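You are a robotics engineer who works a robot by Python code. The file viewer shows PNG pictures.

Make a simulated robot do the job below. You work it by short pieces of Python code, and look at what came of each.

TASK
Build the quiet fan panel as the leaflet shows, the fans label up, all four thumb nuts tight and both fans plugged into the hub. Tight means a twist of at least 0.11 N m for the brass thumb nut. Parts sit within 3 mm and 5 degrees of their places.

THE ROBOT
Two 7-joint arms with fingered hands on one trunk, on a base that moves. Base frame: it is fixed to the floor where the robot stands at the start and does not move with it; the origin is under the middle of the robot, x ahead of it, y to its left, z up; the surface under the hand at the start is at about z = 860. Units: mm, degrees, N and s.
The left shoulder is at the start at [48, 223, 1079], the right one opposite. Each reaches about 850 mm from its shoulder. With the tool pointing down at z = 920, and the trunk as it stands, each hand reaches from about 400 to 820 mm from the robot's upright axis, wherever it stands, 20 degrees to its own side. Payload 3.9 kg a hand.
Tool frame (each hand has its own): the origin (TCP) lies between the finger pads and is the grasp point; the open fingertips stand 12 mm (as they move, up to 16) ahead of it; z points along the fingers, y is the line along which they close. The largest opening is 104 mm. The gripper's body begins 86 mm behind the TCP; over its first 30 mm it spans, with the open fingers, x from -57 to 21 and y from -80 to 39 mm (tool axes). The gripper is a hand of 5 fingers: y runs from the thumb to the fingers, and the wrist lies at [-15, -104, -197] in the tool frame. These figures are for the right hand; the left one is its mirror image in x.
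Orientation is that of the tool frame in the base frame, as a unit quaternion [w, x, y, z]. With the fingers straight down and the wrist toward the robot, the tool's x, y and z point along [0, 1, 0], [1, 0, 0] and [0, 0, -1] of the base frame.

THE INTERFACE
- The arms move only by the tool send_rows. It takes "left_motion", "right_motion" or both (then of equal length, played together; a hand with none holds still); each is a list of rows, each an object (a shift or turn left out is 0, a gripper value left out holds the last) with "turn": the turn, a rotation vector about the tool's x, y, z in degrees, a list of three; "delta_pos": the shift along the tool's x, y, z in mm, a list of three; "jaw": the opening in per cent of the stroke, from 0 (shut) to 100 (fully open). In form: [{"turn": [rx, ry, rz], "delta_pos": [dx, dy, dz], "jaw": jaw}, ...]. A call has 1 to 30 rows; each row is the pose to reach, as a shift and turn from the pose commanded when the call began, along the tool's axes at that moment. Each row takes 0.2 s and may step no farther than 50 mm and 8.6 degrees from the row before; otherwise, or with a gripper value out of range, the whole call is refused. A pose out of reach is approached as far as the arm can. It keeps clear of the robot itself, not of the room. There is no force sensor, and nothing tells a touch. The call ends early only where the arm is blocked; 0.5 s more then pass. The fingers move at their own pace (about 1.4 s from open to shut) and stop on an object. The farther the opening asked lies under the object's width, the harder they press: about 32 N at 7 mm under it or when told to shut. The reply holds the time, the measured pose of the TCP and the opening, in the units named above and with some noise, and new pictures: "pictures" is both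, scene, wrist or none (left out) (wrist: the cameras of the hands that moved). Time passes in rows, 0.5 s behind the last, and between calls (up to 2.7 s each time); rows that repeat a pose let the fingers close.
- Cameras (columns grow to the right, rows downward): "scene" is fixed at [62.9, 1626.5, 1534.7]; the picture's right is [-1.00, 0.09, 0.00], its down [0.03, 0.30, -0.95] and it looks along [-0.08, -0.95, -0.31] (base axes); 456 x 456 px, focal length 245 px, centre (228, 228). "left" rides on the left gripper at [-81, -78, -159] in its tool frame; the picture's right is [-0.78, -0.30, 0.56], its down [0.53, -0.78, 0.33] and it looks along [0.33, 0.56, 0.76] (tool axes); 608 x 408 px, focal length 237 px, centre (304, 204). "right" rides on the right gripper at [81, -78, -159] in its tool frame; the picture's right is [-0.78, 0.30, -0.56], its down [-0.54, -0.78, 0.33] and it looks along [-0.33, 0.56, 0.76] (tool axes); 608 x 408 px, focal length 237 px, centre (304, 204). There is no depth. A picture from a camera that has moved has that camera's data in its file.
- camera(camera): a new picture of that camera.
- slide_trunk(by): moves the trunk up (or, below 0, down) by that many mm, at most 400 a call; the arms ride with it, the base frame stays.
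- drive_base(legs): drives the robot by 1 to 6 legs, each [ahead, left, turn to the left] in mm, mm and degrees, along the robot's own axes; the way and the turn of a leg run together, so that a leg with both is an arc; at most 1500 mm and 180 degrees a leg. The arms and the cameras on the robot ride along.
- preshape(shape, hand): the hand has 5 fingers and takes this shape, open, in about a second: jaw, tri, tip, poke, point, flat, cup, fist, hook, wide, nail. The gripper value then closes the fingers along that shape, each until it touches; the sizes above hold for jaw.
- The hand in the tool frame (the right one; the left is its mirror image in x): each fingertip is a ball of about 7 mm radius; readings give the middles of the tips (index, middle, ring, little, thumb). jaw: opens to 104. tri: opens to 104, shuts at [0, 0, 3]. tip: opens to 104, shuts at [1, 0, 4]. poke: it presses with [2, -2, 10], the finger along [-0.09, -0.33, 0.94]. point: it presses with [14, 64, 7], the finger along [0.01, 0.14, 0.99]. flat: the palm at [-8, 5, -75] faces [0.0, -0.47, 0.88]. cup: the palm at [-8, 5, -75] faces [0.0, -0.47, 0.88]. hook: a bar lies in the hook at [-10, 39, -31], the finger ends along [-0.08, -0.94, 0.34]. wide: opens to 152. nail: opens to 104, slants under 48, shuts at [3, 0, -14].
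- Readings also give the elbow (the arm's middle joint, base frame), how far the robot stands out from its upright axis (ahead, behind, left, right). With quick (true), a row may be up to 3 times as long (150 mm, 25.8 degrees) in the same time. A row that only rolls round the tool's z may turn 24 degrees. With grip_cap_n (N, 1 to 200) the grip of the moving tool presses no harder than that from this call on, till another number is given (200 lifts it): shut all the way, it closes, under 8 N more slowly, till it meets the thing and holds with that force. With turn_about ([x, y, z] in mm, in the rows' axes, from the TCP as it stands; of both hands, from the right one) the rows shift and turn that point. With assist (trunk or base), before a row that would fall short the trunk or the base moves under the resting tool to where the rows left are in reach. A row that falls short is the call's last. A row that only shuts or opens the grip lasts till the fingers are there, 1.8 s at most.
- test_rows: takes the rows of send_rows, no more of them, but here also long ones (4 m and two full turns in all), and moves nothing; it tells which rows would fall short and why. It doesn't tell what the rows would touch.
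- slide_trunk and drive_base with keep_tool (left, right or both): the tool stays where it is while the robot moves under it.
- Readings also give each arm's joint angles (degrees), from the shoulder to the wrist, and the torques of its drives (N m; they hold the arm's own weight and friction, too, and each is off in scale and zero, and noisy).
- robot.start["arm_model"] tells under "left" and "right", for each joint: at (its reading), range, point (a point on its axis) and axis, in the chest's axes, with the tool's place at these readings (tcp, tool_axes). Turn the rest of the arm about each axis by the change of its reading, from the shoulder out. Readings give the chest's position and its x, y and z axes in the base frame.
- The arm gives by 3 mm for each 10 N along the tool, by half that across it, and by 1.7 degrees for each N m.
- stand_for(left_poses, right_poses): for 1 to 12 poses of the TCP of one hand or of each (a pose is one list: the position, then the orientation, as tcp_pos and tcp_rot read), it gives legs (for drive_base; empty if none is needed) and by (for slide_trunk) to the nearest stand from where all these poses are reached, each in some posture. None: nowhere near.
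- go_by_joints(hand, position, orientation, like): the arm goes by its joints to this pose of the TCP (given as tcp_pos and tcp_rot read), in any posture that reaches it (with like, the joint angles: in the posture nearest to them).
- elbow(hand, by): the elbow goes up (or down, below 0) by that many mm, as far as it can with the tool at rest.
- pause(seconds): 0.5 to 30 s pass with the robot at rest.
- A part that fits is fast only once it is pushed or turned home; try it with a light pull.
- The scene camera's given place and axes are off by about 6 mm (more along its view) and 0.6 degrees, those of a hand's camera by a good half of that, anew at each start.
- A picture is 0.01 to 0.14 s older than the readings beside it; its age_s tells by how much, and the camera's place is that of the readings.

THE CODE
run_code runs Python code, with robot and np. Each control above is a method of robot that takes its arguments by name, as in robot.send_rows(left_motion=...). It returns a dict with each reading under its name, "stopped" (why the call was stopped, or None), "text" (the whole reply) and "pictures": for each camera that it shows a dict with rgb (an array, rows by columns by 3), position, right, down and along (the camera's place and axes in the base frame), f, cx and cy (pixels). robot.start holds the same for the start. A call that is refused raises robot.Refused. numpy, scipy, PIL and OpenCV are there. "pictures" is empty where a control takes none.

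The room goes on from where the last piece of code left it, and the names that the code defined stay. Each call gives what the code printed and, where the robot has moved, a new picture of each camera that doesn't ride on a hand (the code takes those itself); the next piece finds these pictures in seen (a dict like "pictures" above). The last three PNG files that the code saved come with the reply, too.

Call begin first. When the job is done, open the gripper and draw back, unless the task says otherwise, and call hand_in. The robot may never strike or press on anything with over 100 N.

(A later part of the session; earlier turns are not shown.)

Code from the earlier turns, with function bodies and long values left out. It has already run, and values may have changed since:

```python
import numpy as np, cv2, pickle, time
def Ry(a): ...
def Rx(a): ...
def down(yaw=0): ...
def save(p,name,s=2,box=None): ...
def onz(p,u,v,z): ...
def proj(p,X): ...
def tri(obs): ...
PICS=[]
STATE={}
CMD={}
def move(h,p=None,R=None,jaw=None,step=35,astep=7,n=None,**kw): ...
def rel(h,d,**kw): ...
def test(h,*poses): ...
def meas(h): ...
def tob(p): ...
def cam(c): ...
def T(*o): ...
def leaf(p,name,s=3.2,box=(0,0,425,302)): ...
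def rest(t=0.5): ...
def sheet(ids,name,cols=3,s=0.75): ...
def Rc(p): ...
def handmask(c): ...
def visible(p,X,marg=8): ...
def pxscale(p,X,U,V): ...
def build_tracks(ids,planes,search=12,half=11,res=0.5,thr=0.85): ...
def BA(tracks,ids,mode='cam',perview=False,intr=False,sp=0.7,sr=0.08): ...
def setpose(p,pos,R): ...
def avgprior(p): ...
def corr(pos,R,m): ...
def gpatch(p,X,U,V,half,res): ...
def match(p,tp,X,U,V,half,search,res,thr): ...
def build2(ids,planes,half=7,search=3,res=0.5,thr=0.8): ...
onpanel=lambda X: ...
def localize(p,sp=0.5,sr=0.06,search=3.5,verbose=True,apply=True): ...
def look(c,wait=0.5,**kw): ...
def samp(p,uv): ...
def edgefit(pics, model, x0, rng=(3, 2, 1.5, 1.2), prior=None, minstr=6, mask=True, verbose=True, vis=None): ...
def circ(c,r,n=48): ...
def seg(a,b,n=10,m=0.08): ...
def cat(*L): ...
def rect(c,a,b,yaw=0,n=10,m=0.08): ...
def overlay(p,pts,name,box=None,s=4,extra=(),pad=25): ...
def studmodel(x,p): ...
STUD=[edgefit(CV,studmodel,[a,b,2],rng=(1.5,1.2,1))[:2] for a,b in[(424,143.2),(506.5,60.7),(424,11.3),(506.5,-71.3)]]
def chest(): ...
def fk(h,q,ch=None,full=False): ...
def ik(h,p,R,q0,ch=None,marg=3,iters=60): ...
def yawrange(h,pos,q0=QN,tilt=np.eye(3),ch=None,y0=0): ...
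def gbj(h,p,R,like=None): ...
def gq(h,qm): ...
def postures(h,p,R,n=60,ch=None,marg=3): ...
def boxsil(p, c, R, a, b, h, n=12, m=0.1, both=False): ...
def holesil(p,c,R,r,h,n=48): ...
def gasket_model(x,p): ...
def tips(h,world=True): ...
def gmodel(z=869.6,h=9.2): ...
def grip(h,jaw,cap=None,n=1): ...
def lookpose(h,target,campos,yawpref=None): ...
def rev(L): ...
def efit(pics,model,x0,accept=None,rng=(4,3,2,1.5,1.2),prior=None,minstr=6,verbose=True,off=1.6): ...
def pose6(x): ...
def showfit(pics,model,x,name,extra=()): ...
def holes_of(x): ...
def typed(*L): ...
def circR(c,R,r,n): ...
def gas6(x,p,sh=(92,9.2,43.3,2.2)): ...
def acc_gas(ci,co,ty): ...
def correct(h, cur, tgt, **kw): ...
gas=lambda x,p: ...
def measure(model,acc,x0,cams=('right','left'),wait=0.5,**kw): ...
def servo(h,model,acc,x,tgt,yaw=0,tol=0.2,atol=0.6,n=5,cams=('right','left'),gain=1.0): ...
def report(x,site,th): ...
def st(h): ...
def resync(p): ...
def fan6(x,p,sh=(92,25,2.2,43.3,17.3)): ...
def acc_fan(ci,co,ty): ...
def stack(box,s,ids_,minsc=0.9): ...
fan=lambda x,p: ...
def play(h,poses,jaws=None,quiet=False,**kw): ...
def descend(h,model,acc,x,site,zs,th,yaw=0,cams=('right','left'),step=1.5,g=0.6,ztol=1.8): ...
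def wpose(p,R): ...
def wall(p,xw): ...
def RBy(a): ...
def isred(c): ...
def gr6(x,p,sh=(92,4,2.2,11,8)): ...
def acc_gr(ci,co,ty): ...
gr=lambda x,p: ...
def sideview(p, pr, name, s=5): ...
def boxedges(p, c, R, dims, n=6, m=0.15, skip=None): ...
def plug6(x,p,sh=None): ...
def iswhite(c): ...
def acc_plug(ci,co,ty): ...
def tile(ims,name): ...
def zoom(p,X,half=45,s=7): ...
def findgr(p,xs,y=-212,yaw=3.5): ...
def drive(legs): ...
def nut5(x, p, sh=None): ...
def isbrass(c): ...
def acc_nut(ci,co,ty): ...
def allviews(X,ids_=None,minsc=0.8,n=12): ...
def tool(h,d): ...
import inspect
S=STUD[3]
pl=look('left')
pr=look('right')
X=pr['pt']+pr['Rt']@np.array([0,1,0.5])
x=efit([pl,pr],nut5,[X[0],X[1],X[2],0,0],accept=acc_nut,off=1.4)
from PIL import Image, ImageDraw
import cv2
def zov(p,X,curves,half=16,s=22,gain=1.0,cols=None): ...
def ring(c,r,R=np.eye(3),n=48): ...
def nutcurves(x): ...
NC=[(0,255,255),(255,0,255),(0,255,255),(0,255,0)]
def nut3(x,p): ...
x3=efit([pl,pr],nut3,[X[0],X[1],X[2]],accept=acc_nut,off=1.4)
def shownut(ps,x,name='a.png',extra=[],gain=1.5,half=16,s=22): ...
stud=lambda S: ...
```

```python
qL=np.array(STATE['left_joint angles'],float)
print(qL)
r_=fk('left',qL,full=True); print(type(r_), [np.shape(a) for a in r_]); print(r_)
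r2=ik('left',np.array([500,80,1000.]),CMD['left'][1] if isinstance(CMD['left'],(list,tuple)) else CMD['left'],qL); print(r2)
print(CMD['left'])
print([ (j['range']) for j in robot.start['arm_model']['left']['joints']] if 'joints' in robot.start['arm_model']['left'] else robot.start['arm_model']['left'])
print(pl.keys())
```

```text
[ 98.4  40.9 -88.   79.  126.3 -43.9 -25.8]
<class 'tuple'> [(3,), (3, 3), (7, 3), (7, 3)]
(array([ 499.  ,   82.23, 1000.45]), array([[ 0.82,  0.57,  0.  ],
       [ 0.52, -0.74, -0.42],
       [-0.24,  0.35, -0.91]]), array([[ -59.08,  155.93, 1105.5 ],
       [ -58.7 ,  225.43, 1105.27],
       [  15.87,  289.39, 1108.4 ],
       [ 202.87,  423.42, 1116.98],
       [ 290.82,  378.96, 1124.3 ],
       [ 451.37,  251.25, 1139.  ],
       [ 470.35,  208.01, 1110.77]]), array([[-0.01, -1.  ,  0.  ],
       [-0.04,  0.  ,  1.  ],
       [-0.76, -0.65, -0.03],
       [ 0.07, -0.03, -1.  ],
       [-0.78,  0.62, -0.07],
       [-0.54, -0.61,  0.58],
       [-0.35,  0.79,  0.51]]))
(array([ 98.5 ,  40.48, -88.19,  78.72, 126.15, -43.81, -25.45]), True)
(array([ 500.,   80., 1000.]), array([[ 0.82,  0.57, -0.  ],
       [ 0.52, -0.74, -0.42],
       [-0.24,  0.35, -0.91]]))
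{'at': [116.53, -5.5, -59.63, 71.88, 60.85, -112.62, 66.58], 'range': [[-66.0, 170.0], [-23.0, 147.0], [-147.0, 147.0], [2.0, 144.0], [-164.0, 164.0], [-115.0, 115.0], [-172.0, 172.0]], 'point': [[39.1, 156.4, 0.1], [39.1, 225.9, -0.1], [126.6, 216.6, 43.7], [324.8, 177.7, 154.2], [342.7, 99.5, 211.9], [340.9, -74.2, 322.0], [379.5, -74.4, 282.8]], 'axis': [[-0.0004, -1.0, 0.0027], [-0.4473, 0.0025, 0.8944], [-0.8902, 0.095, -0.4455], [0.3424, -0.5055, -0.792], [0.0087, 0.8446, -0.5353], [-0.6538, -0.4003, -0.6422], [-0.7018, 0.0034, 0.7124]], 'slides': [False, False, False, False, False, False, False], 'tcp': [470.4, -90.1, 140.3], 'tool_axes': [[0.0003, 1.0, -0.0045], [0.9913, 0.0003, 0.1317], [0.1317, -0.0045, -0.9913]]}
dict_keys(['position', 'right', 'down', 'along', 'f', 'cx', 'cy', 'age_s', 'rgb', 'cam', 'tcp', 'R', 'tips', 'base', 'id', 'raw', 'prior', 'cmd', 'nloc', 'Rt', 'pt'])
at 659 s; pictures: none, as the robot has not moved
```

```python
from scipy.spatial.transform import Rotation as Rot
HS=np.array([[0,0,0,20],[-5,25,-25,25],[-5,40,-55,25],[-15,30,-85,35],[-30,0,-60,25],[0,-20,-35,18],[0,-30,-70,28],[-15,-10,-100,45],[-15,-45,-135,45],[-15,-75,-165,48],[-15,-104,-197,52],[85,-85,-172,32],[45,-90,-175,30]],float)
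CAMT={'right':(np.array([81,-78,-159.]),np.array([[-0.78,0.30,-0.56],[-0.54,-0.78,0.33],[-0.33,0.56,0.76]])),'left':(np.array([-81,-78,-159.]),np.array([[-0.78,-0.30,0.56],[0.53,-0.78,0.33],[0.33,0.56,0.76]]))}
def spheres(h,p,R,q=None):
    s=HS.copy()
    if h=='left': s[:,0]*=-1
    out=np.c_[p+s[:,:3]@R.T,s[:,3]]
    if q is not None:
        P=fk(h,q,full=True)[2]
        fa=[np.r_[P[5]*(1-t)+P[3]*t,58] for t in np.linspace(0,1,6)]+[np.r_[P[1]*(1-t)+P[3]*t,62] for t in (0.3,0.65)]
        out=np.r_[out,fa]
    return out
def boxd(P,lo,hi):
    return np.linalg.norm(np.maximum(np.maximum(np.array(lo)-P,P-np.array(hi)),0),axis=1)
def envclear(sp):
    P=sp[:,:3]; r=sp[:,3]
    d=[boxd(P,[339,-3000,700],[2000,3000,873]),boxd(P,[415,-80,860],[515,150,927]),boxd(P,[375,-5,860],[400,78,920]),boxd(P,[365,500,860],[420,900,985]),boxd(P,[937,-3000,0],[2000,3000,3000])]
    # leaflet
    Q=P-np.array([629,0,865]); a=Q@np.array([0.5,0,0.866]); n=Q@np.array([0.866,0,-0.5])
    d.append(boxd(np.c_[a,P[:,1],n],[0,-97,0],[308,330,100]))
    return min((x-r).min() for x in d)
def spclear(a,b):
    return (np.linalg.norm(a[:,None,:3]-b[None,:,:3],axis=2)-a[:,None,3]-b[None,:,3]).min()
def rayclear(C,T,sp):
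    d=T-C; L=np.linalg.norm(d); d=d/L
    t=np.clip((sp[:,:3]-C)@d,0,L)
    return (np.linalg.norm(sp[:,:3]-C-t[:,None]*d,axis=1)-sp[:,3]).min()
def qnow(h): return np.array(STATE[h+'_joint angles'],float)
def othersp(h,poses):
    out=[]; q=qnow(h)
    for p,R in poses:
        q2,ok=ik(h,np.array(p,float),R,q)
        out.append(spheres(h,np.array(p,float),R,q2)); q=q2
    return np.concatenate(out)
def planobs(h,T,az,el,dist,other,N=6000,cl=20,clo=30,seed=0,maxang=130,top=6,wd=1.0):
    rg=np.random.default_rng(seed); T=np.array(T,float); ct,Rc=CAMT[h]; q0=qnow(h); R0=CMD[h][1]
    cand=[]
    for k in range(N):
        a=np.radians(rg.uniform(*az)); e=np.radians(rg.uniform(*el)); D=rg.uniform(*dist)
        v=np.array([np.cos(e)*np.cos(a),np.cos(e)*np.sin(a),np.sin(e)]); C=T+D*v
        u=rg.uniform(-240,240); w=rg.uniform(-150,150)
        dt=Rc.T@np.array([u,w,237.]); dt/=np.linalg.norm(dt)
        s=HS[:-2].copy()
        if h=='left': s[:,0]*=-1
        if rayclear(ct,ct+dt*D,s)<18: continue
        R=Rot.align_vectors([-v],[dt])[0].as_matrix()
        R=Rot.from_rotvec(v*rg.uniform(-np.pi,np.pi)).as_matrix()@R
        ang=np.degrees(Rot.from_matrix(R0.T@R).magnitude())
        if ang>maxang: continue
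        p=C-R@ct
        sp=spheres(h,p,R)
        if envclear(sp)<cl or spclear(sp,other)<clo: continue
        cand.append((wd*D+0.4*ang,p,R,D,np.degrees(a),np.degrees(e),u,w,ang))
    cand.sort(key=lambda c:c[0]); res=[]
    for c_ in cand[:150]:
        q=q0.copy(); ok=True
        sl=Rot.from_matrix(R0.T@c_[2]).as_rotvec()
        for t in (0.33,0.66,1):
            q,ok=ik(h,CMD[h][0]*(1-t)+c_[1]*t,R0@Rot.from_rotvec(sl*t).as_matrix(),q)
        if not ok: continue
        sp=spheres(h,c_[1],c_[2],q)
        if envclear(sp)<cl or spclear(sp,other)<clo: continue
        res.append((c_[1],c_[2],q))
        print(len(res)-1,'p',c_[1].round(0),'z',c_[2][:,2].round(2),'D %.0f az %.0f el %.0f uv %.0f %.0f ang %.0f'%c_[3:],'q',q.round(0),'cl %.0f %.0f'%(envclear(sp),spclear(sp,other)),'elb',sp[-3,:3].round(0))
        if len(res)>=top: break
    print(len(cand),'cands')
    return res
oth=othersp('right',[([S[0],S[1],z_],down(y)) for y in (0,30,60,100,-30,-60) for z_ in (926,)])
import time; t0=time.time()
res=planobs('left',[S[0],S[1],928],(70,190),(5,25),(120,260),oth,N=20000)
print(time.time()-t0)
```

```text
0 p [609.  50. 913.] z [ 0.48 -0.18 -0.86] D 170 az 118 el 24 uv 186 -146 ang 32 q [  94.   29. -100.   75.   50.  -17.   33.] cl 20 35 elb [ 239.  364. 1092.]
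1 p [612.  -2. 925.] z [ 0.34 -0.51 -0.79] D 190 az 104 el 21 uv 135 -74 ang 26 q [ 80.  17. -69.  47. 131. -39. -74.] cl 24 33 elb [ 249.  303. 1023.]
2 p [600.   6. 923.] z [ 0.13 -0.63 -0.76] D 220 az 98 el 20 uv 126 -42 ang 21 q [ 81.  12. -66.  31. 141. -55. -77.] cl 30 45 elb [ 257.  275. 1028.]
3 p [616.  46. 940.] z [ 0.35 -0.6  -0.72] D 233 az 102 el 18 uv 183 -63 ang 26 q [ 76.  23. -64.  51. 137. -37. -73.] cl 28 48 elb [ 234.  338. 1007.]
4 p [616.  77. 941.] z [ 0.36 -0.59 -0.72] D 249 az 103 el 21 uv 227 -56 ang 26 q [ 76.  30. -68.  60. 134. -27. -58.] cl 29 66 elb [ 219.  373. 1012.]
5 p [477.  75. 986.] z [ 0.89 -0.21 -0.4 ] D 240 az 159 el 22 uv 220 99 ang 80 q [  98.   29. -118.  117.  160.   97.  -42.] cl 36 31 elb [ 238.  367. 1105.]
23 cands
4.939490795135498
at 659 s; pictures: none, as the robot has not moved
```

```python
NT=np.array([0.8,0.3,0.65])   # nut top centre in tool frame
def nutw(p,nt=None):
    nt=NT if nt is None else nt
    return p['pt']+p['Rt']@nt
def alignnut(h,S,ztop,yaw,it=4,tol=0.25,g=0.7,nt=None):
    nt=NT if nt is None else nt
    R=down(yaw); tgt=np.array([S[0],S[1],ztop])
    for k in range(it):
        p=look(h,verbose=False); bot=p['pt']+p['Rt']@(nt+[0,0,11]); top=p['pt']+p['Rt']@nt
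        e=np.array([S[0]-bot[0],S[1]-bot[1],ztop-top[2]])
        print('  nut',bot[:2].round(2),top[2].round(2),'e',e.round(2),'tilt',np.degrees(p['Rt'][:2,2]).round(2),'nloc',p['nloc'])
        if np.hypot(*e[:2])<tol and abs(e[2])<1.0: break
        if k<it-1: move(h,CMD[h][0]+g*e,CMD[h][1],quiet=True)
    return p
move('right',[S[0],S[1],946],down(95),astep=8)
R=down(95)
move('right',np.array([S[0],S[1],938.0])-R@NT,R,step=4)
pr=alignnut('right',S,937.6,95)
pl=look('left')
shownut([pl,pr],nutw(pr),'a.png',stud(S),half=20,s=18)
save(pr,'r.png');save(pl,'l.png')
```

```text
right t 661.4 pos [506.67 -71.1  945.6 ] err [ 1.07  0.12 -0.4 ] [ 0.25 -0.06 -0.29] gap 7.2 q [100, 18, -87, 49, 124, -79, -66] elb [258, -311, 1120]
right t 662.2 pos [508.02 -71.88 939.4 ] err [ 1.6  -0.43  0.75] [-0.09 -0.14 -0.17] gap 6.4 q [99, 18, -87, 48, 123, -79, -67] elb [255, -310, 1115]
  nut [507.23 -71.25] 938.38 e [-1.63  0.03 -0.78] tilt [ 0.16 -0.07] nloc 38
  nut [506.27 -71.09] 938.22 e [-0.67 -0.13 -0.62] tilt [ 0.11 -0.09] nloc 37
  nut [505.62 -71.07] 937.82 e [-0.03 -0.15 -0.22] tilt [ 0.13 -0.08] nloc 38
pic 322 loc 61 / 64 med 0.1 corr [ 0.49  0.75 -0.22  0.02  0.05  0.08]
at 665 s; pictures: scene, a.png, r.png, l.png
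```

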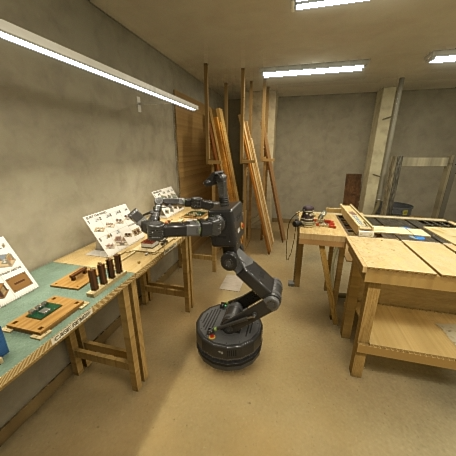

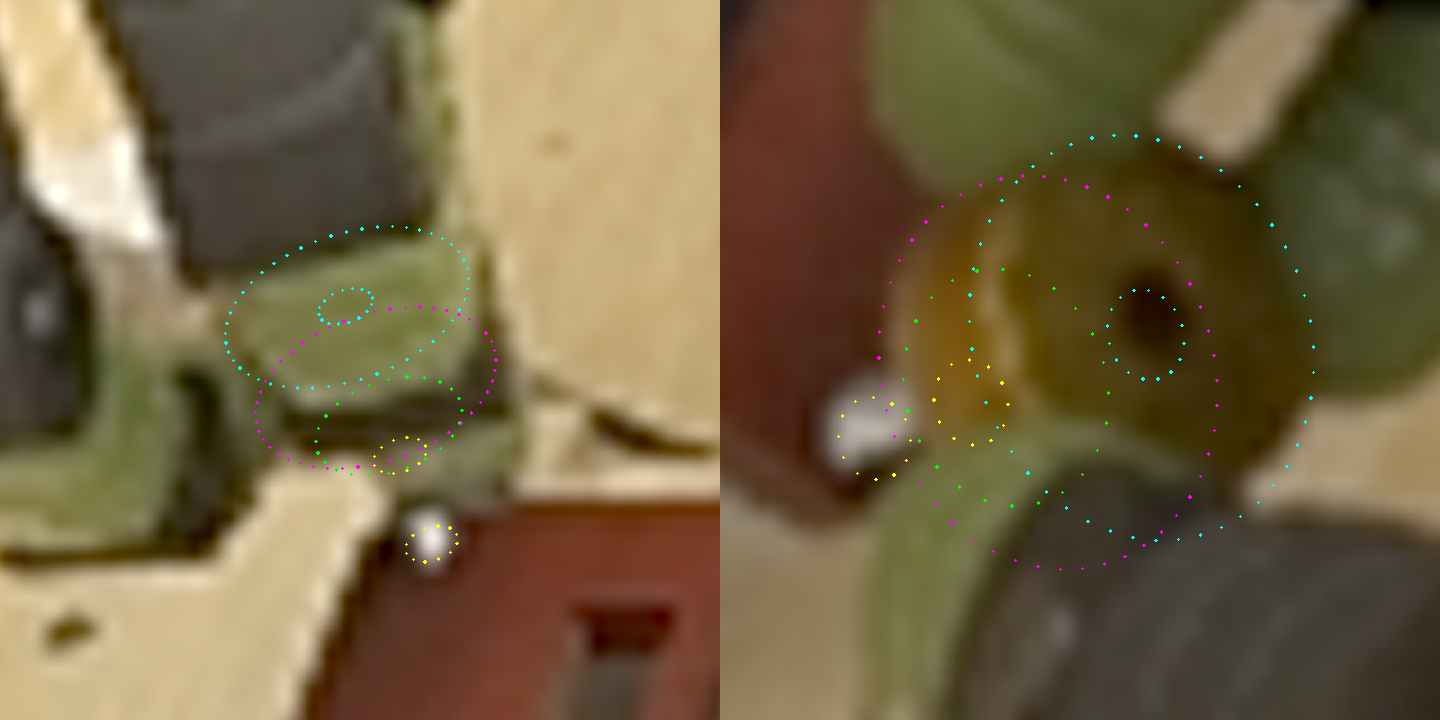

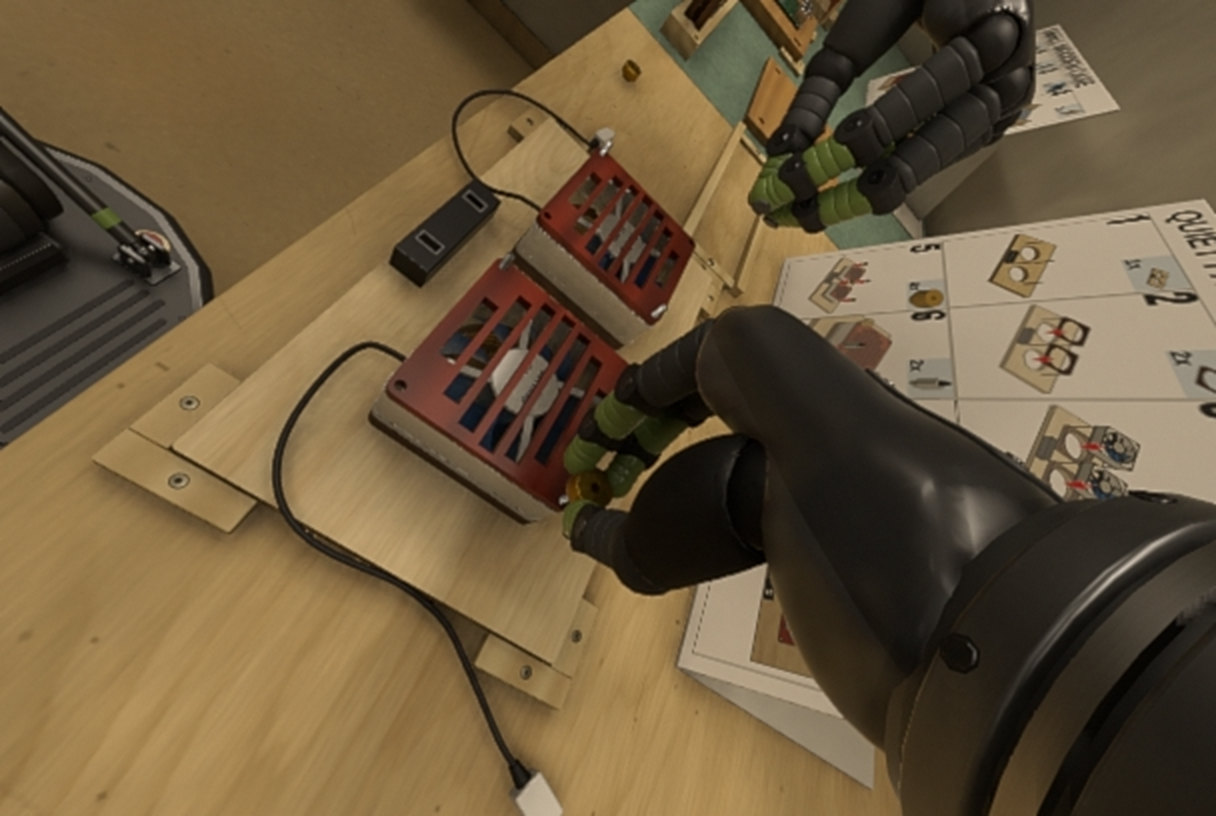

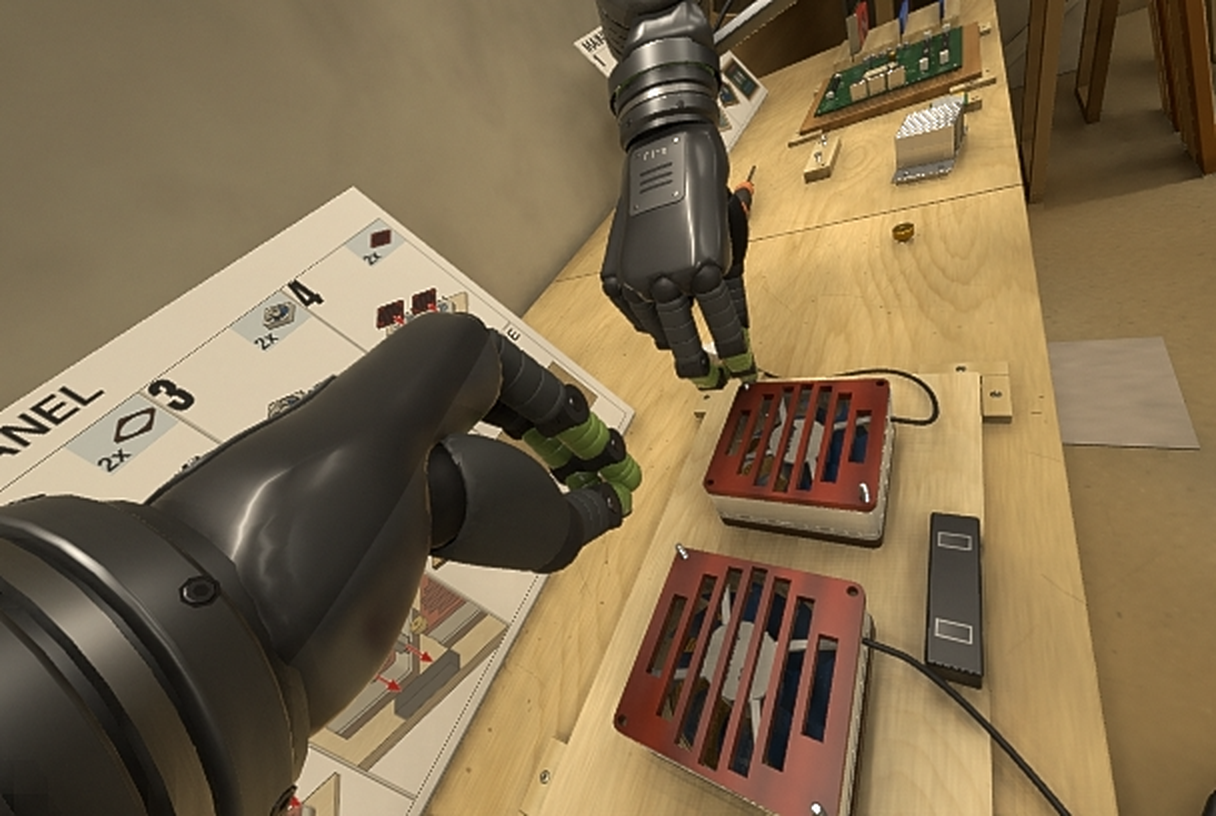

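```python
print(tips('right',world=False))
print(type(PICS), len(PICS))
def getp(i):
    for p in (PICS.values() if isinstance(PICS,dict) else PICS):
        if p['id']==i: return p
ps=[getp(i) for i in (314,316,318,319,320,321)]
ims=[]
for p in ps:
    X=nutw(p); cv=[p['pt']+(c_@p['Rt'].T) for c_ in [ring(NT,9),ring(NT+[0,0,8],9),ring(NT,2,n=16)]]
    ims.append(zov(p,X,cv,cols=NC,gain=1.7,half=17,s=14)[0])
T=Image.new('RGB',(3*476,2*476))
for k,i in enumerate(ims): T.paste(i,((k%3)*476,(k//3)*476))
T.save('a.png')
```

```text
[[  9.3  11.9   3.6]
 [ -9.4   9.3   4.2]
 [-24.8  -4.3 -65. ]
 [-37.2  -6.6 -70.3]
 [ -1.5 -12.8   2.8]]
<class 'list'> 323
at 665 s; pictures: a.png
```

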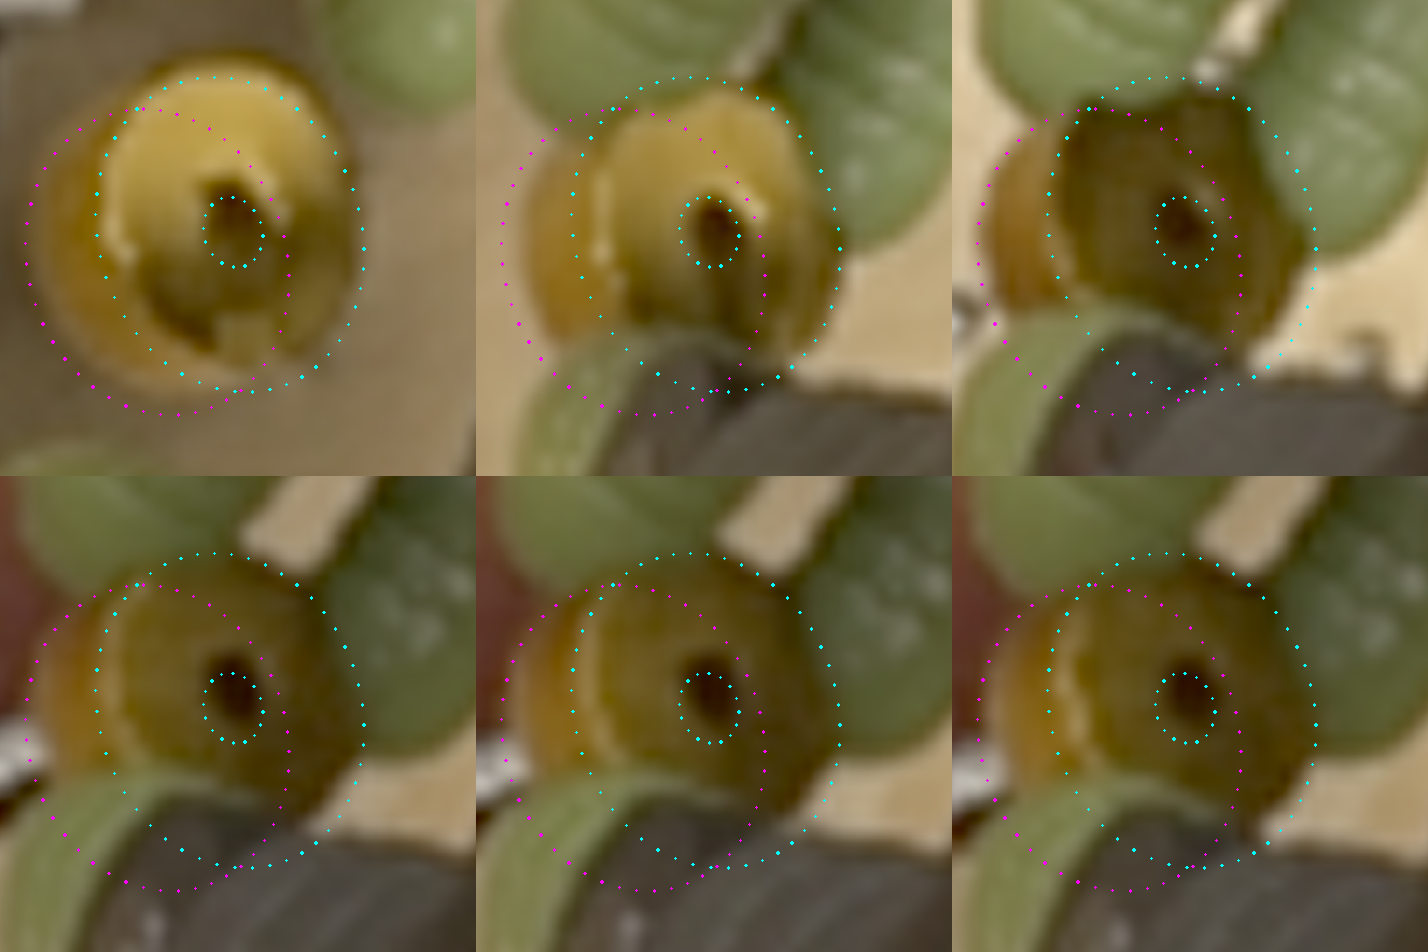

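```python
oth=othersp('right',[([S[0],S[1],926],down(y)) for y in (95,60,30,0,-30)])
t0=time.time()
res=planobs('left',[S[0],S[1],926],(120,200),(4,20),(140,250),oth,N=80000,cl=25,clo=25,maxang=150,top=12,seed=1)
print(time.time()-t0)
```

```text
0 p [ 467. -187.  973.] z [ 0.94 -0.22  0.24] D 169 az 170 el 7 uv 202 -6 ang 147 q [ 116.   -9. -126.   94.   11.  -52.  -15.] cl 27 32 elb [ 250.  156. 1194.]
1 p [ 453. -179. 1003.] z [ 0.95 -0.2   0.22] D 182 az 170 el 7 uv 229 7 ang 136 q [ 113.   -1. -119.  100.    1.  -53.   -5.] cl 36 28 elb [ 260.  200. 1182.]
2 p [581.  76. 976.] z [ 0.74 -0.29 -0.6 ] D 218 az 124 el 17 uv 216 -93 ang 48 q [ 121.   27. -144.   92.  135.   39.  -31.] cl 41 26 elb [ 222.  361. 1207.]
3 p [ 430. -176.  980.] z [ 0.9  -0.44  0.08] D 183 az 159 el 10 uv 233 40 ang 139 q [ 106.   10. -110.  104.   10.  -35.  -29.] cl 27 33 elb [ 267.  261. 1143.]
4 p [ 490. -208. 1003.] z [0.91 0.08 0.41] D 182 az 193 el 8 uv 233 -74 ang 150 q [ 105.  -20. -117.   74.   16.  -72.  -32.] cl 46 28 elb [ 243.   95. 1134.]
5 p [566. 107. 971.] z [ 0.72 -0.1  -0.69] D 227 az 128 el 20 uv 226 -142 ang 49 q [ 82.  44. -80. 100.   9. -34.  53.] cl 39 30 elb [ 189.  436. 1037.]
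6 p [ 441. -186. 1000.] z [ 0.95 -0.28  0.16] D 192 az 169 el 13 uv 237 -9 ang 140 q [ 116.   -1. -118.  101.   11.  -47.  -15.] cl 51 29 elb [ 255.  200. 1199.]
7 p [ 472. -178.  991.] z [0.97 0.08 0.25] D 194 az 183 el 4 uv 189 6 ang 135 q [ 122.  -20. -131.   89.   23.  -63.    3.] cl 45 30 elb [ 221.   98. 1219.]
8 p [ 435. -190.  997.] z [ 0.92 -0.35  0.17] D 193 az 167 el 17 uv 232 -40 ang 148 q [ 118.   -3. -120.  101.   15.  -46.  -24.] cl 55 31 elb [ 251.  193. 1209.]
9 p [ 427. -181.  966.] z [ 0.93 -0.33  0.15] D 196 az 166 el 4 uv 223 46 ang 141 q [ 110.    1. -118.  103.    6.  -48.  -18.] cl 35 55 elb [ 265.  212. 1168.]
10 p [ 429. -177.  973.] z [ 0.96 -0.28  0.  ] D 205 az 168 el 5 uv 212 95 ang 126 q [ 108.    5. -112.  104.    9.  -44.  -11.] cl 51 41 elb [ 267.  237. 1154.]
11 p [ 422. -157.  980.] z [ 0.91 -0.4   0.13] D 200 az 157 el 7 uv 196 32 ang 140 q [ 106.   11. -112.  109.    4.  -41.  -24.] cl 35 44 elb [ 266.  270. 1145.]
170 cands
27.7349214553833
at 665 s; pictures: none, as the robot has not moved
```

```python
rel('right',[0,0,4],quiet=True)
move('right',CMD['right'][0],down(30),astep=8)
pO,RO,qO=res[2]
print(test('left',(pO,RO)))
move('left',pO,RO,step=20,astep=6)
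pl=look('left'); pr=look('right')
save(pl,'l.png')
NT=np.array([1.2,1.2,0.65])
shownut([pl,pr],nutw(pr),'a.png',stud(S),half=24,s=15)
print(envclear(spheres('left',pO,RO,qnow('left'))))
```

```text
right t 668.2 pos [505.35 -72.43 941.4 ] err [ 0.54 -0.91 -0.27] [-0.15 -0.07 -0.02] gap 6.1 q [113, 28, -109, 86, 87, -47, 32] elb [224, -363, 1184]
every row is in reach
left fingertips at the last pose, as now bent (base frame): [[569.0, -135.0, 974.0], [581.0, -124.0, 978.0], [552.0, -76.0, 1020.0], [558.0, -65.0, 1025.0], [573.0, -125.0, 972.0]]
left t 670.5 pos [578.99  76.97 976.7 ] err [-2.43  0.6   0.8 ] [-0.05  0.    0.28] gap 0.1 q [69, 39, -63, 94, 18, -18, 34] elb [186, 413, 982]
pic 323 loc 76 / 79 med 0.1 corr [-0.5  -0.18  0.33  0.08  0.05 -0.03]
pic 324 loc 92 / 103 med 0.11 corr [ 0.4   0.19 -0.32 -0.    0.04  0.03]
40.95576604425591
at 672 s; pictures: scene, l.png, a.png
```

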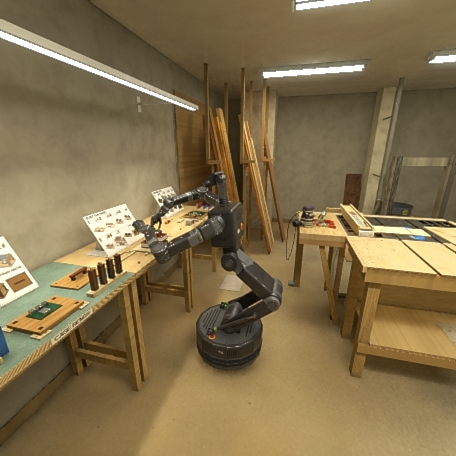

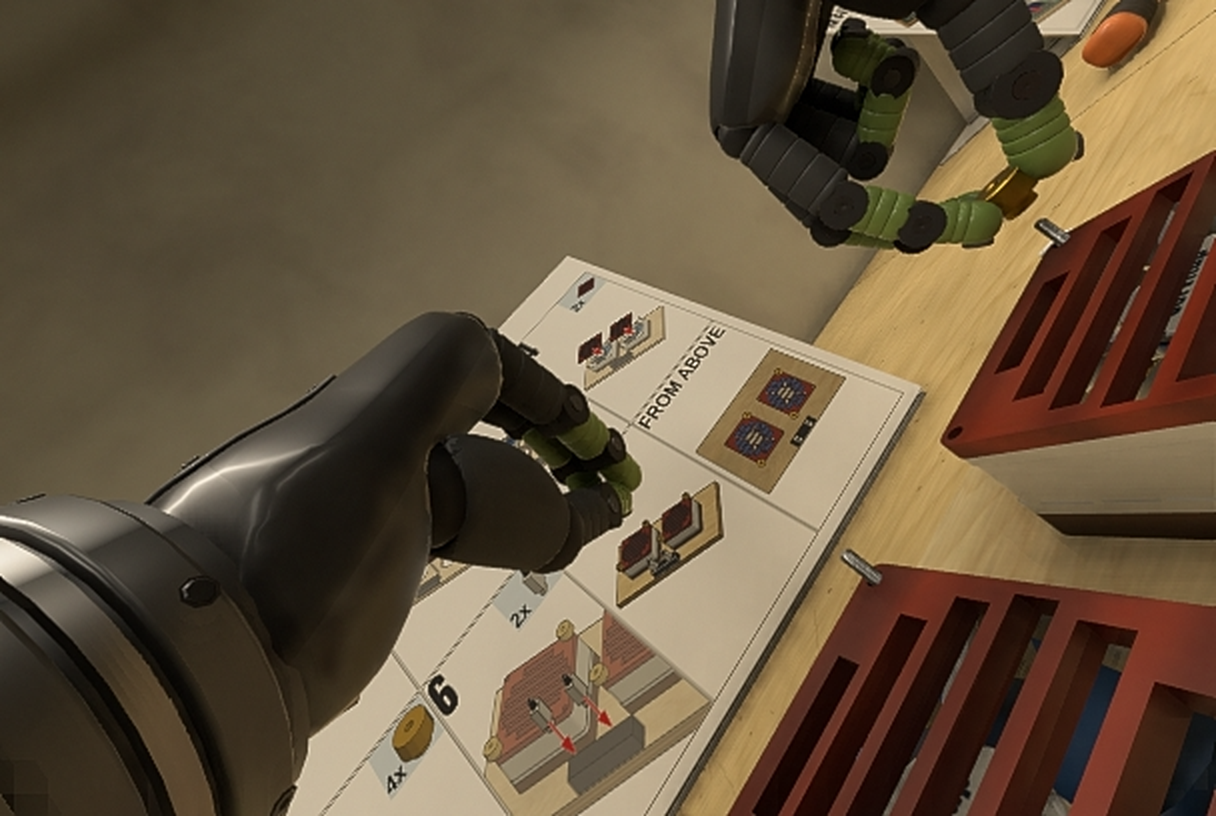

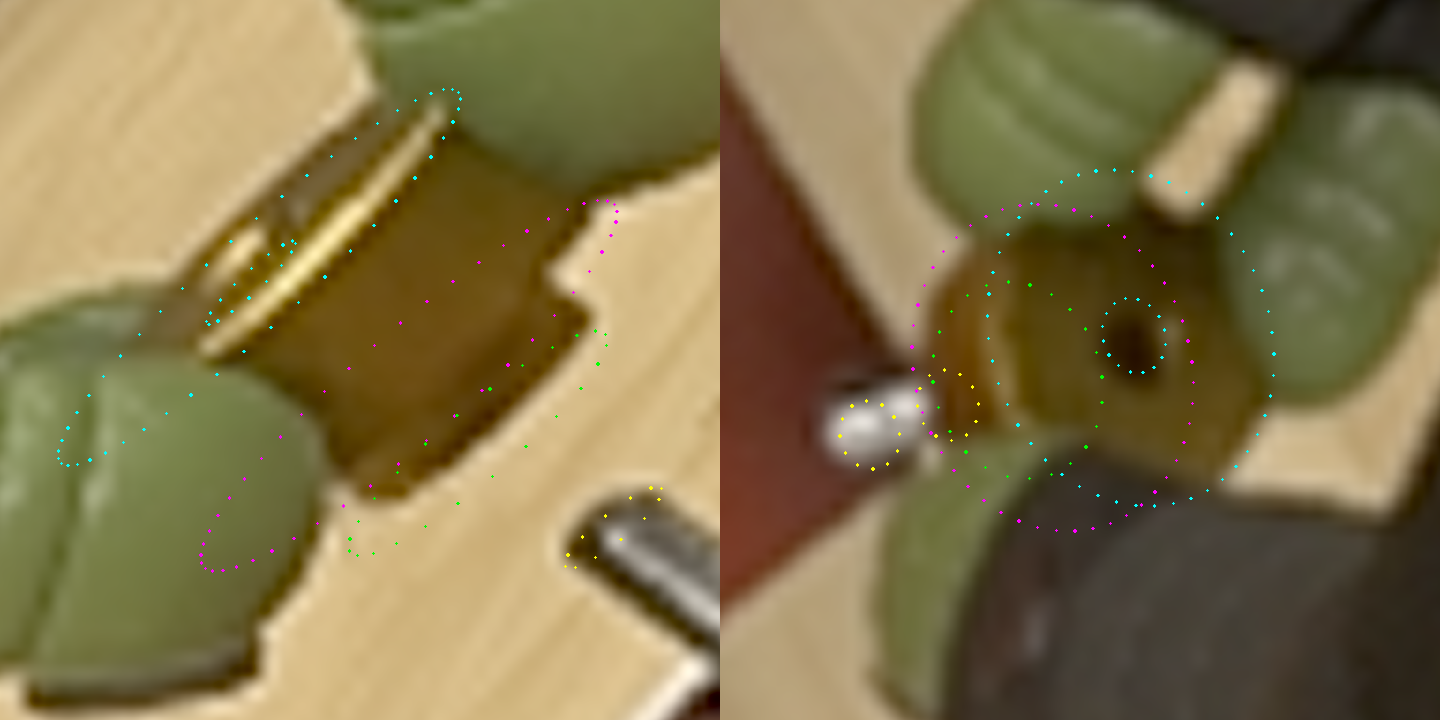

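```python
def plane(p,O,eu,ev,ur,vr,s=20,gain=1.5,grid=2,lab=True,marks=()):
    O=np.array(O,float); eu=np.array(eu,float); ev=np.array(ev,float)
    us=np.arange(ur[0],ur[1],1/s); vs=np.arange(vr[1],vr[0],-1/s)
    U,V=np.meshgrid(us,vs); X=O+U[...,None]*eu+V[...,None]*ev
    uv=np.array(proj(p,X.reshape(-1,3))).reshape(U.shape+(2,)).astype(np.float32)
    out=cv2.remap(p['rgb'].astype(np.float32),uv[...,0],uv[...,1],cv2.INTER_CUBIC)
    out=np.clip(255*(np.clip(out,0,255)/255)**(1/gain),0,255).astype(np.uint8)
    I=Image.fromarray(out).convert('RGBA'); L=Image.new('RGBA',I.size); d=ImageDraw.Draw(L)
    if grid:
        for u in np.arange(np.ceil(ur[0]/grid)*grid,ur[1],grid):
            d.line([((u-ur[0])*s,0),((u-ur[0])*s,I.height)],fill=(0,255,255,160 if abs(u)<1e-6 else 50)); d.text(((u-ur[0])*s+2,2),'%g'%u,fill=(0,0,255,255))
        for v in np.arange(np.ceil(vr[0]/grid)*grid,vr[1],grid):
            d.line([(0,(vr[1]-v)*s),(I.width,(vr[1]-v)*s)],fill=(0,255,255,160 if abs(v)<1e-6 else 50)); d.text((2,(vr[1]-v)*s+2),'%g'%v,fill=(0,0,255,255))
    for cv_,col in marks:
        C=p['position']; n=np.cross(eu,ev); P=np.array(cv_,float); t=((O-C)@n)/((P-C)@n); Q=C+t[:,None]*(P-C)-O
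        for a in Q: 
            a0,a1=(a@eu-ur[0])*s,(vr[1]-a@ev)*s; d.ellipse([a0-1.2,a1-1.2,a0+1.2,a1+1.2],fill=col+(255,))
    return Image.alpha_composite(I,L).convert('RGB')
def side(p,S,zr=(910,946),half=16,s=20,**kw):
    d=np.array([S[0],S[1]])-p['position'][:2]; d/=np.linalg.norm(d); eu=np.array([d[1],-d[0],0])
    return plane(p,[S[0],S[1],0],eu,[0,0,1],(-half,half),zr,s=s,**kw),eu
def topv(p,S,z,half=16,s=20,**kw):
    return plane(p,[S[0],S[1],z],[0,-1,0],[1,0,0],(-half,half),(-half,half),s=s,**kw)
def hcat(ims,name):
    T=Image.new('RGB',(sum(i.width for i in ims),max(i.height for i in ims))); o=0
    for i in ims: T.paste(i,(o,0)); o+=i.width
    T.save(name)
I,eu=side(pl,S); print(eu, pl['position'], nutw(pr))
hcat([I,topv(pr,S,941.3)],'a.png')
```

```text
[-0.82 -0.57  0.  ] [385.91 100.78 987.81] [506.39 -71.49 941.16]
at 672 s; pictures: a.png
```

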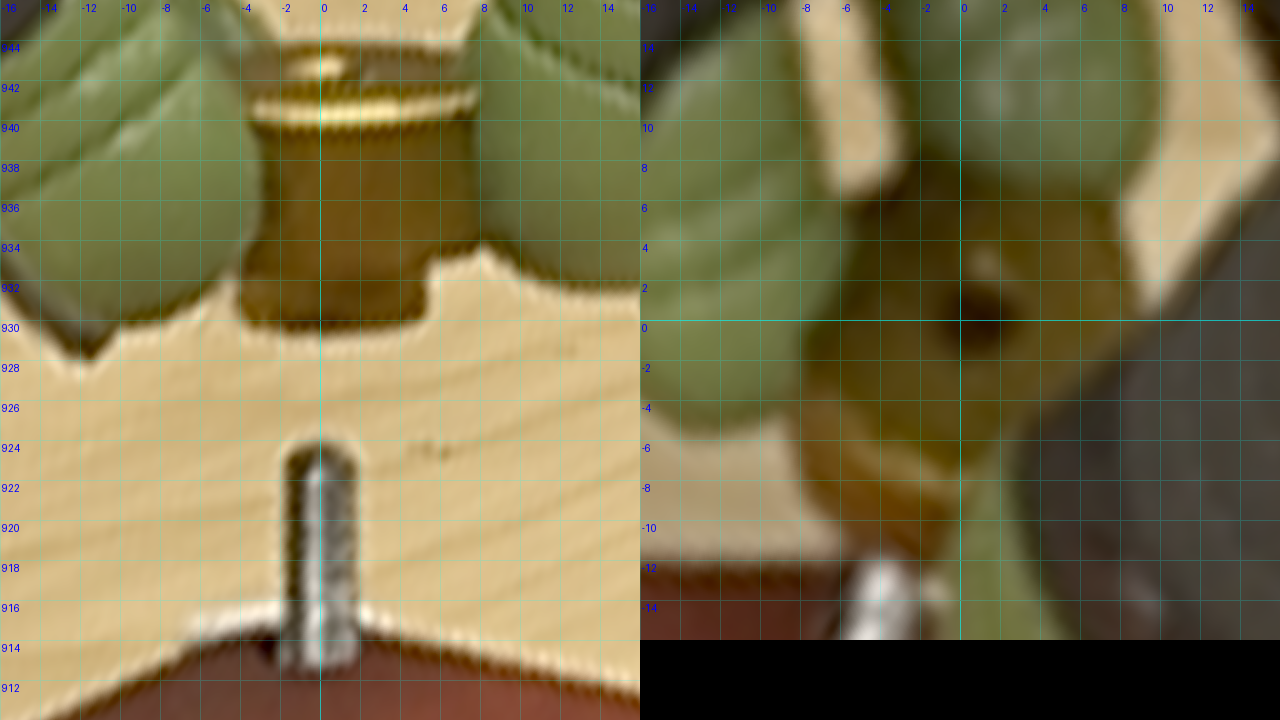

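```python
def holepos(p,X0,z):
    # dark spot of the bore in the hand's own camera
    s=8; us=np.arange(-4,4.01,1/s); U,V=np.meshgrid(us,us); X=np.stack([X0[0]+U,X0[1]+V,0*U+z],-1)
    uv=np.array(proj(p,X.reshape(-1,3))).reshape(U.shape+(2,)).astype(np.float32)
    g=cv2.remap(p['rgb'].astype(np.float32),uv[...,0],uv[...,1],cv2.INTER_CUBIC)[...,:2].mean(-1)
    g=cv2.GaussianBlur(g,(0,0),3); g[np.hypot(U,V)>3.6]=g.max()
    lo=g.min(); hi=np.median(g[(np.hypot(U,V)<3.6)&(np.hypot(U,V)>2.5)])
    w=np.clip((lo+0.55*(hi-lo))-g,0,None)
    return np.array([X0[0]+(w*U).sum()/w.sum(),X0[1]+(w*V).sum()/w.sum(),z])
Xh=holepos(pr,[505.3,-71.8],942.0); print(Xh)
NT=pr['Rt'].T@(Xh-pr['pt']); print(NT)
e=np.array([S[0]-Xh[0],S[1]-Xh[1],936.3-942.0])
move('right',CMD['right'][0]+e,CMD['right'][1],step=3)
def both(S,h='right',zr=(910,946),show=True,name='a.png'):
    global pl,pr
    o='left' if h=='right' else 'right'
    po=look(o,verbose=False); ph=look(h,wait=0,verbose=False)
    pl,pr=(po,ph) if h=='right' else (ph,po)
    X=nutw(ph); Xh=holepos(ph,X,X[2]); I,eu=side(po,S,zr=zr)
    print('model',X.round(2),'hole-S',(Xh[:2]-S).round(2),'u %.2f'%((Xh[:2]-S)@eu[:2]),'tcp-cmd',(ph['pt']-CMD[h][0]).round(2),'nloc',po['nloc'],ph['nloc'])
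    if show: hcat([I,topv(ph,S,X[2])],name)
    return Xh,I
Xh,_=both(S)
```

```text
[505.24 -71.73 942.  ]
[ 1.56  0.09 -0.19]
right t 672.3 pos [505.06 -72.22 937.1 ] err [-0.11 -1.2   1.13] [-0.15 -0.07  0.07] gap 6.1 q [116, 28, -112, 86, 89, -46, 32] elb [222, -362, 1185]
model [505.2  -70.58 936.4 ] hole-S [-0.38  0.65] u -0.06 tcp-cmd [ 0.74 -0.97  0.24] nloc 74 90
at 673 s; pictures: scene, a.png
```

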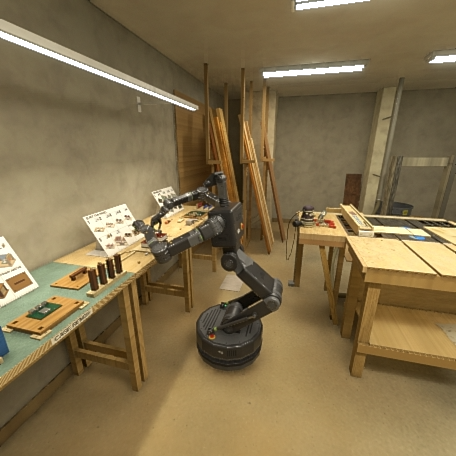

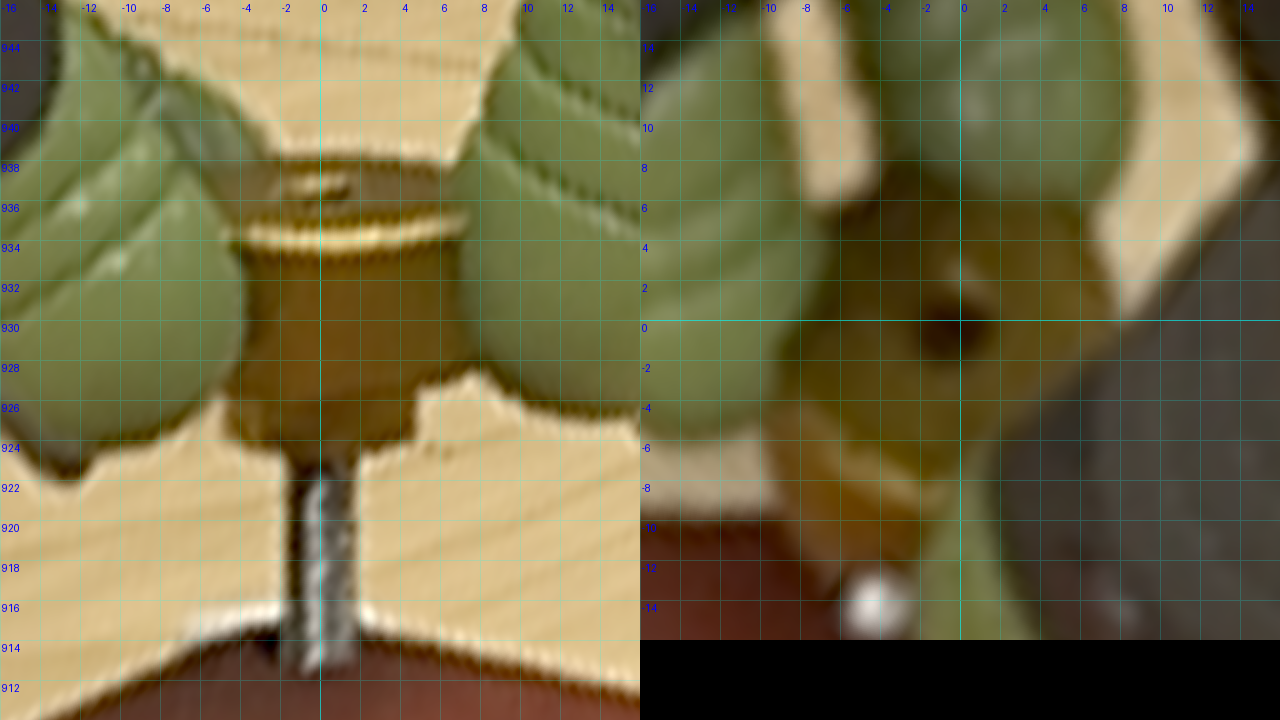

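```python
move('right',CMD['right'][0]+[0.3,-0.5,-0.3],CMD['right'][1],quiet=True)
Xh,I0=both(S,show=False)
e=np.r_[0.6*(S-Xh[:2]),-2.0]
move('right',CMD['right'][0]+e,CMD['right'][1],quiet=True)
Xh,I1=both(S,show=False)
move('right',CMD['right'][0]+[0,0,-1.5],CMD['right'][1],quiet=True)
Xh,I2=both(S,show=False)
hcat([I0,I1,I2],'a.png')
print(tips('right',world=False), STATE['right_joint torques'])
```

```text
model [505.6  -71.5  936.18] hole-S [ 0.14 -0.37] u 0.10 tcp-cmd [ 0.83 -1.38  0.32] nloc 76 85
model [505.67 -70.59 933.73] hole-S [0.2  0.51] u -0.45 tcp-cmd [ 0.99 -0.7  -0.12] nloc 75 90
model [505.74 -70.97 932.91] hole-S [0.23 0.09] u -0.24 tcp-cmd [ 1.06 -1.08  0.55] nloc 75 85
[[  8.9   9.5   4. ]
 [ -8.8  10.1   4.2]
 [-24.8  -4.3 -65. ]
 [-37.2  -6.6 -70.3]
 [ -0.8 -12.8   2.8]] [16.84, 0.32, 7.2, -2.81, -0.6, 0.54, 0.02]
at 676 s; pictures: scene, a.png
```

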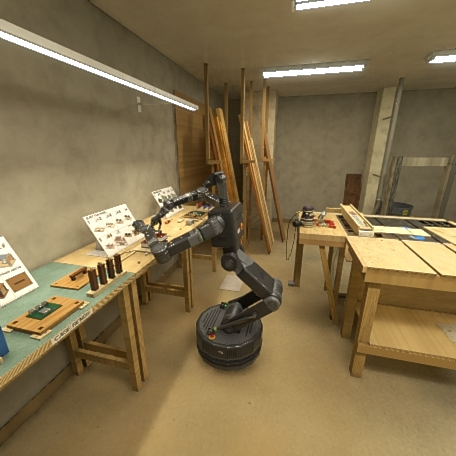

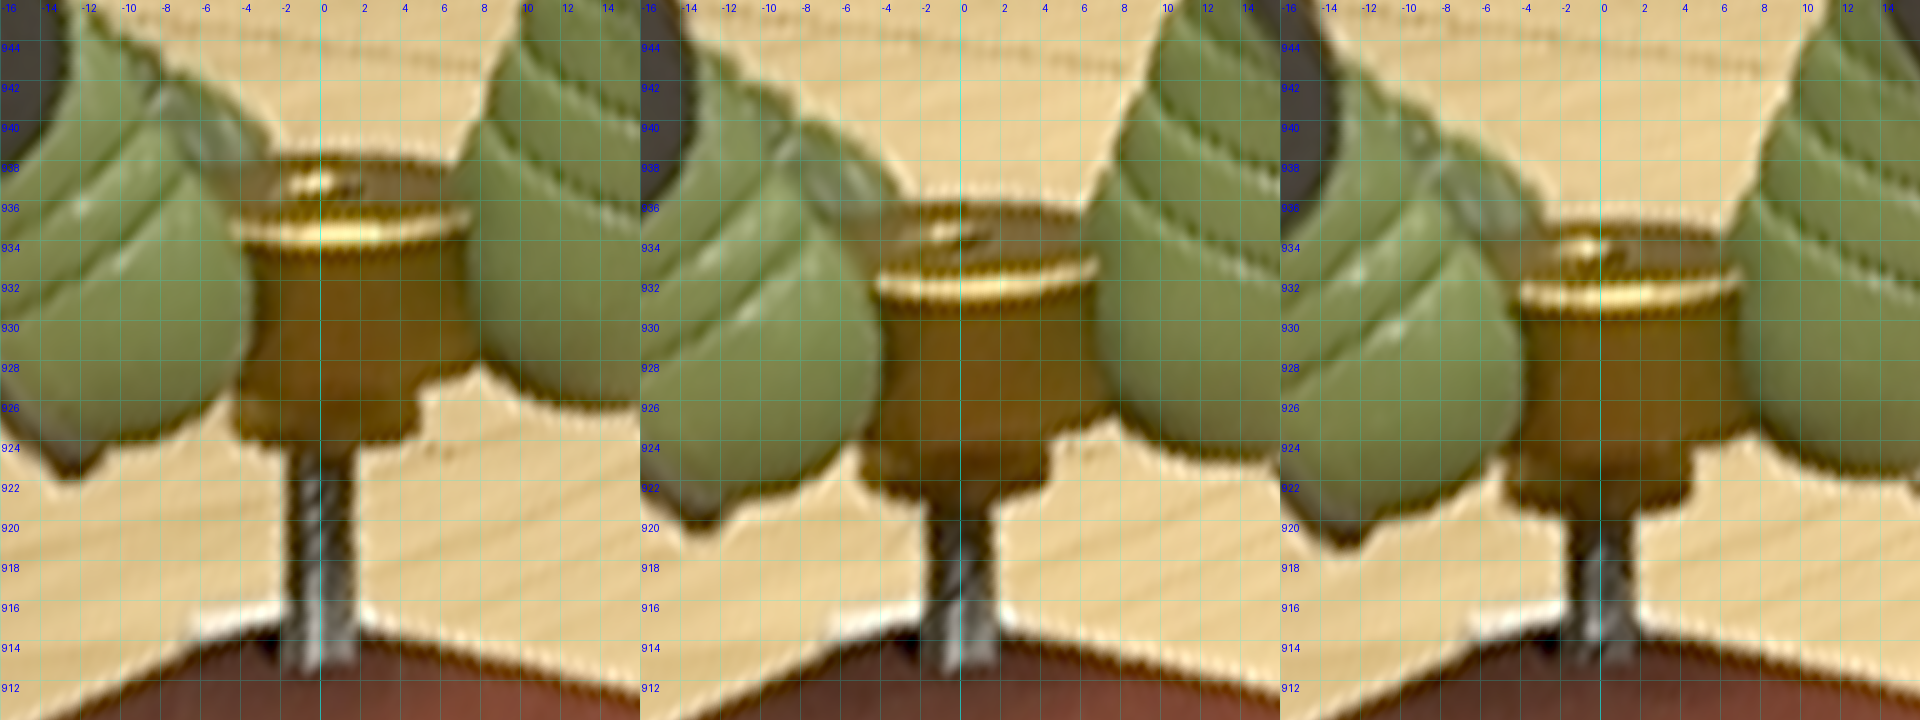

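```python
ims=[]
for k in range(2):
    move('right',CMD['right'][0]+[0,0,-1.2],CMD['right'][1],quiet=True)
    Xh,I=both(S,show=False); ims.append(I)
    print(STATE['right_joint torques'])
hcat(ims,'a.png')
print(tips('right',world=False))
```

```text
model [505.72 -70.86 931.71] hole-S [0.26 0.29] u -0.38 tcp-cmd [ 1.05 -0.97  0.55] nloc 75 87
[17.04, -0.17, 6.94, -2.75, -0.52, 0.61, 0.12]
model [505.75 -71.11 930.88] hole-S [0.28 0.06] u -0.27 tcp-cmd [ 1.07 -1.22  0.92] nloc 75 86
[17.01, 0.95, 6.31, -3.08, -0.66, 0.43, 0.0]
[[  8.9   9.5   4. ]
 [ -8.8  10.1   4.2]
 [-24.8  -4.3 -65. ]
 [-37.2  -6.6 -70.3]
 [ -0.8 -12.8   2.8]]
at 678 s; pictures: scene, a.png
```

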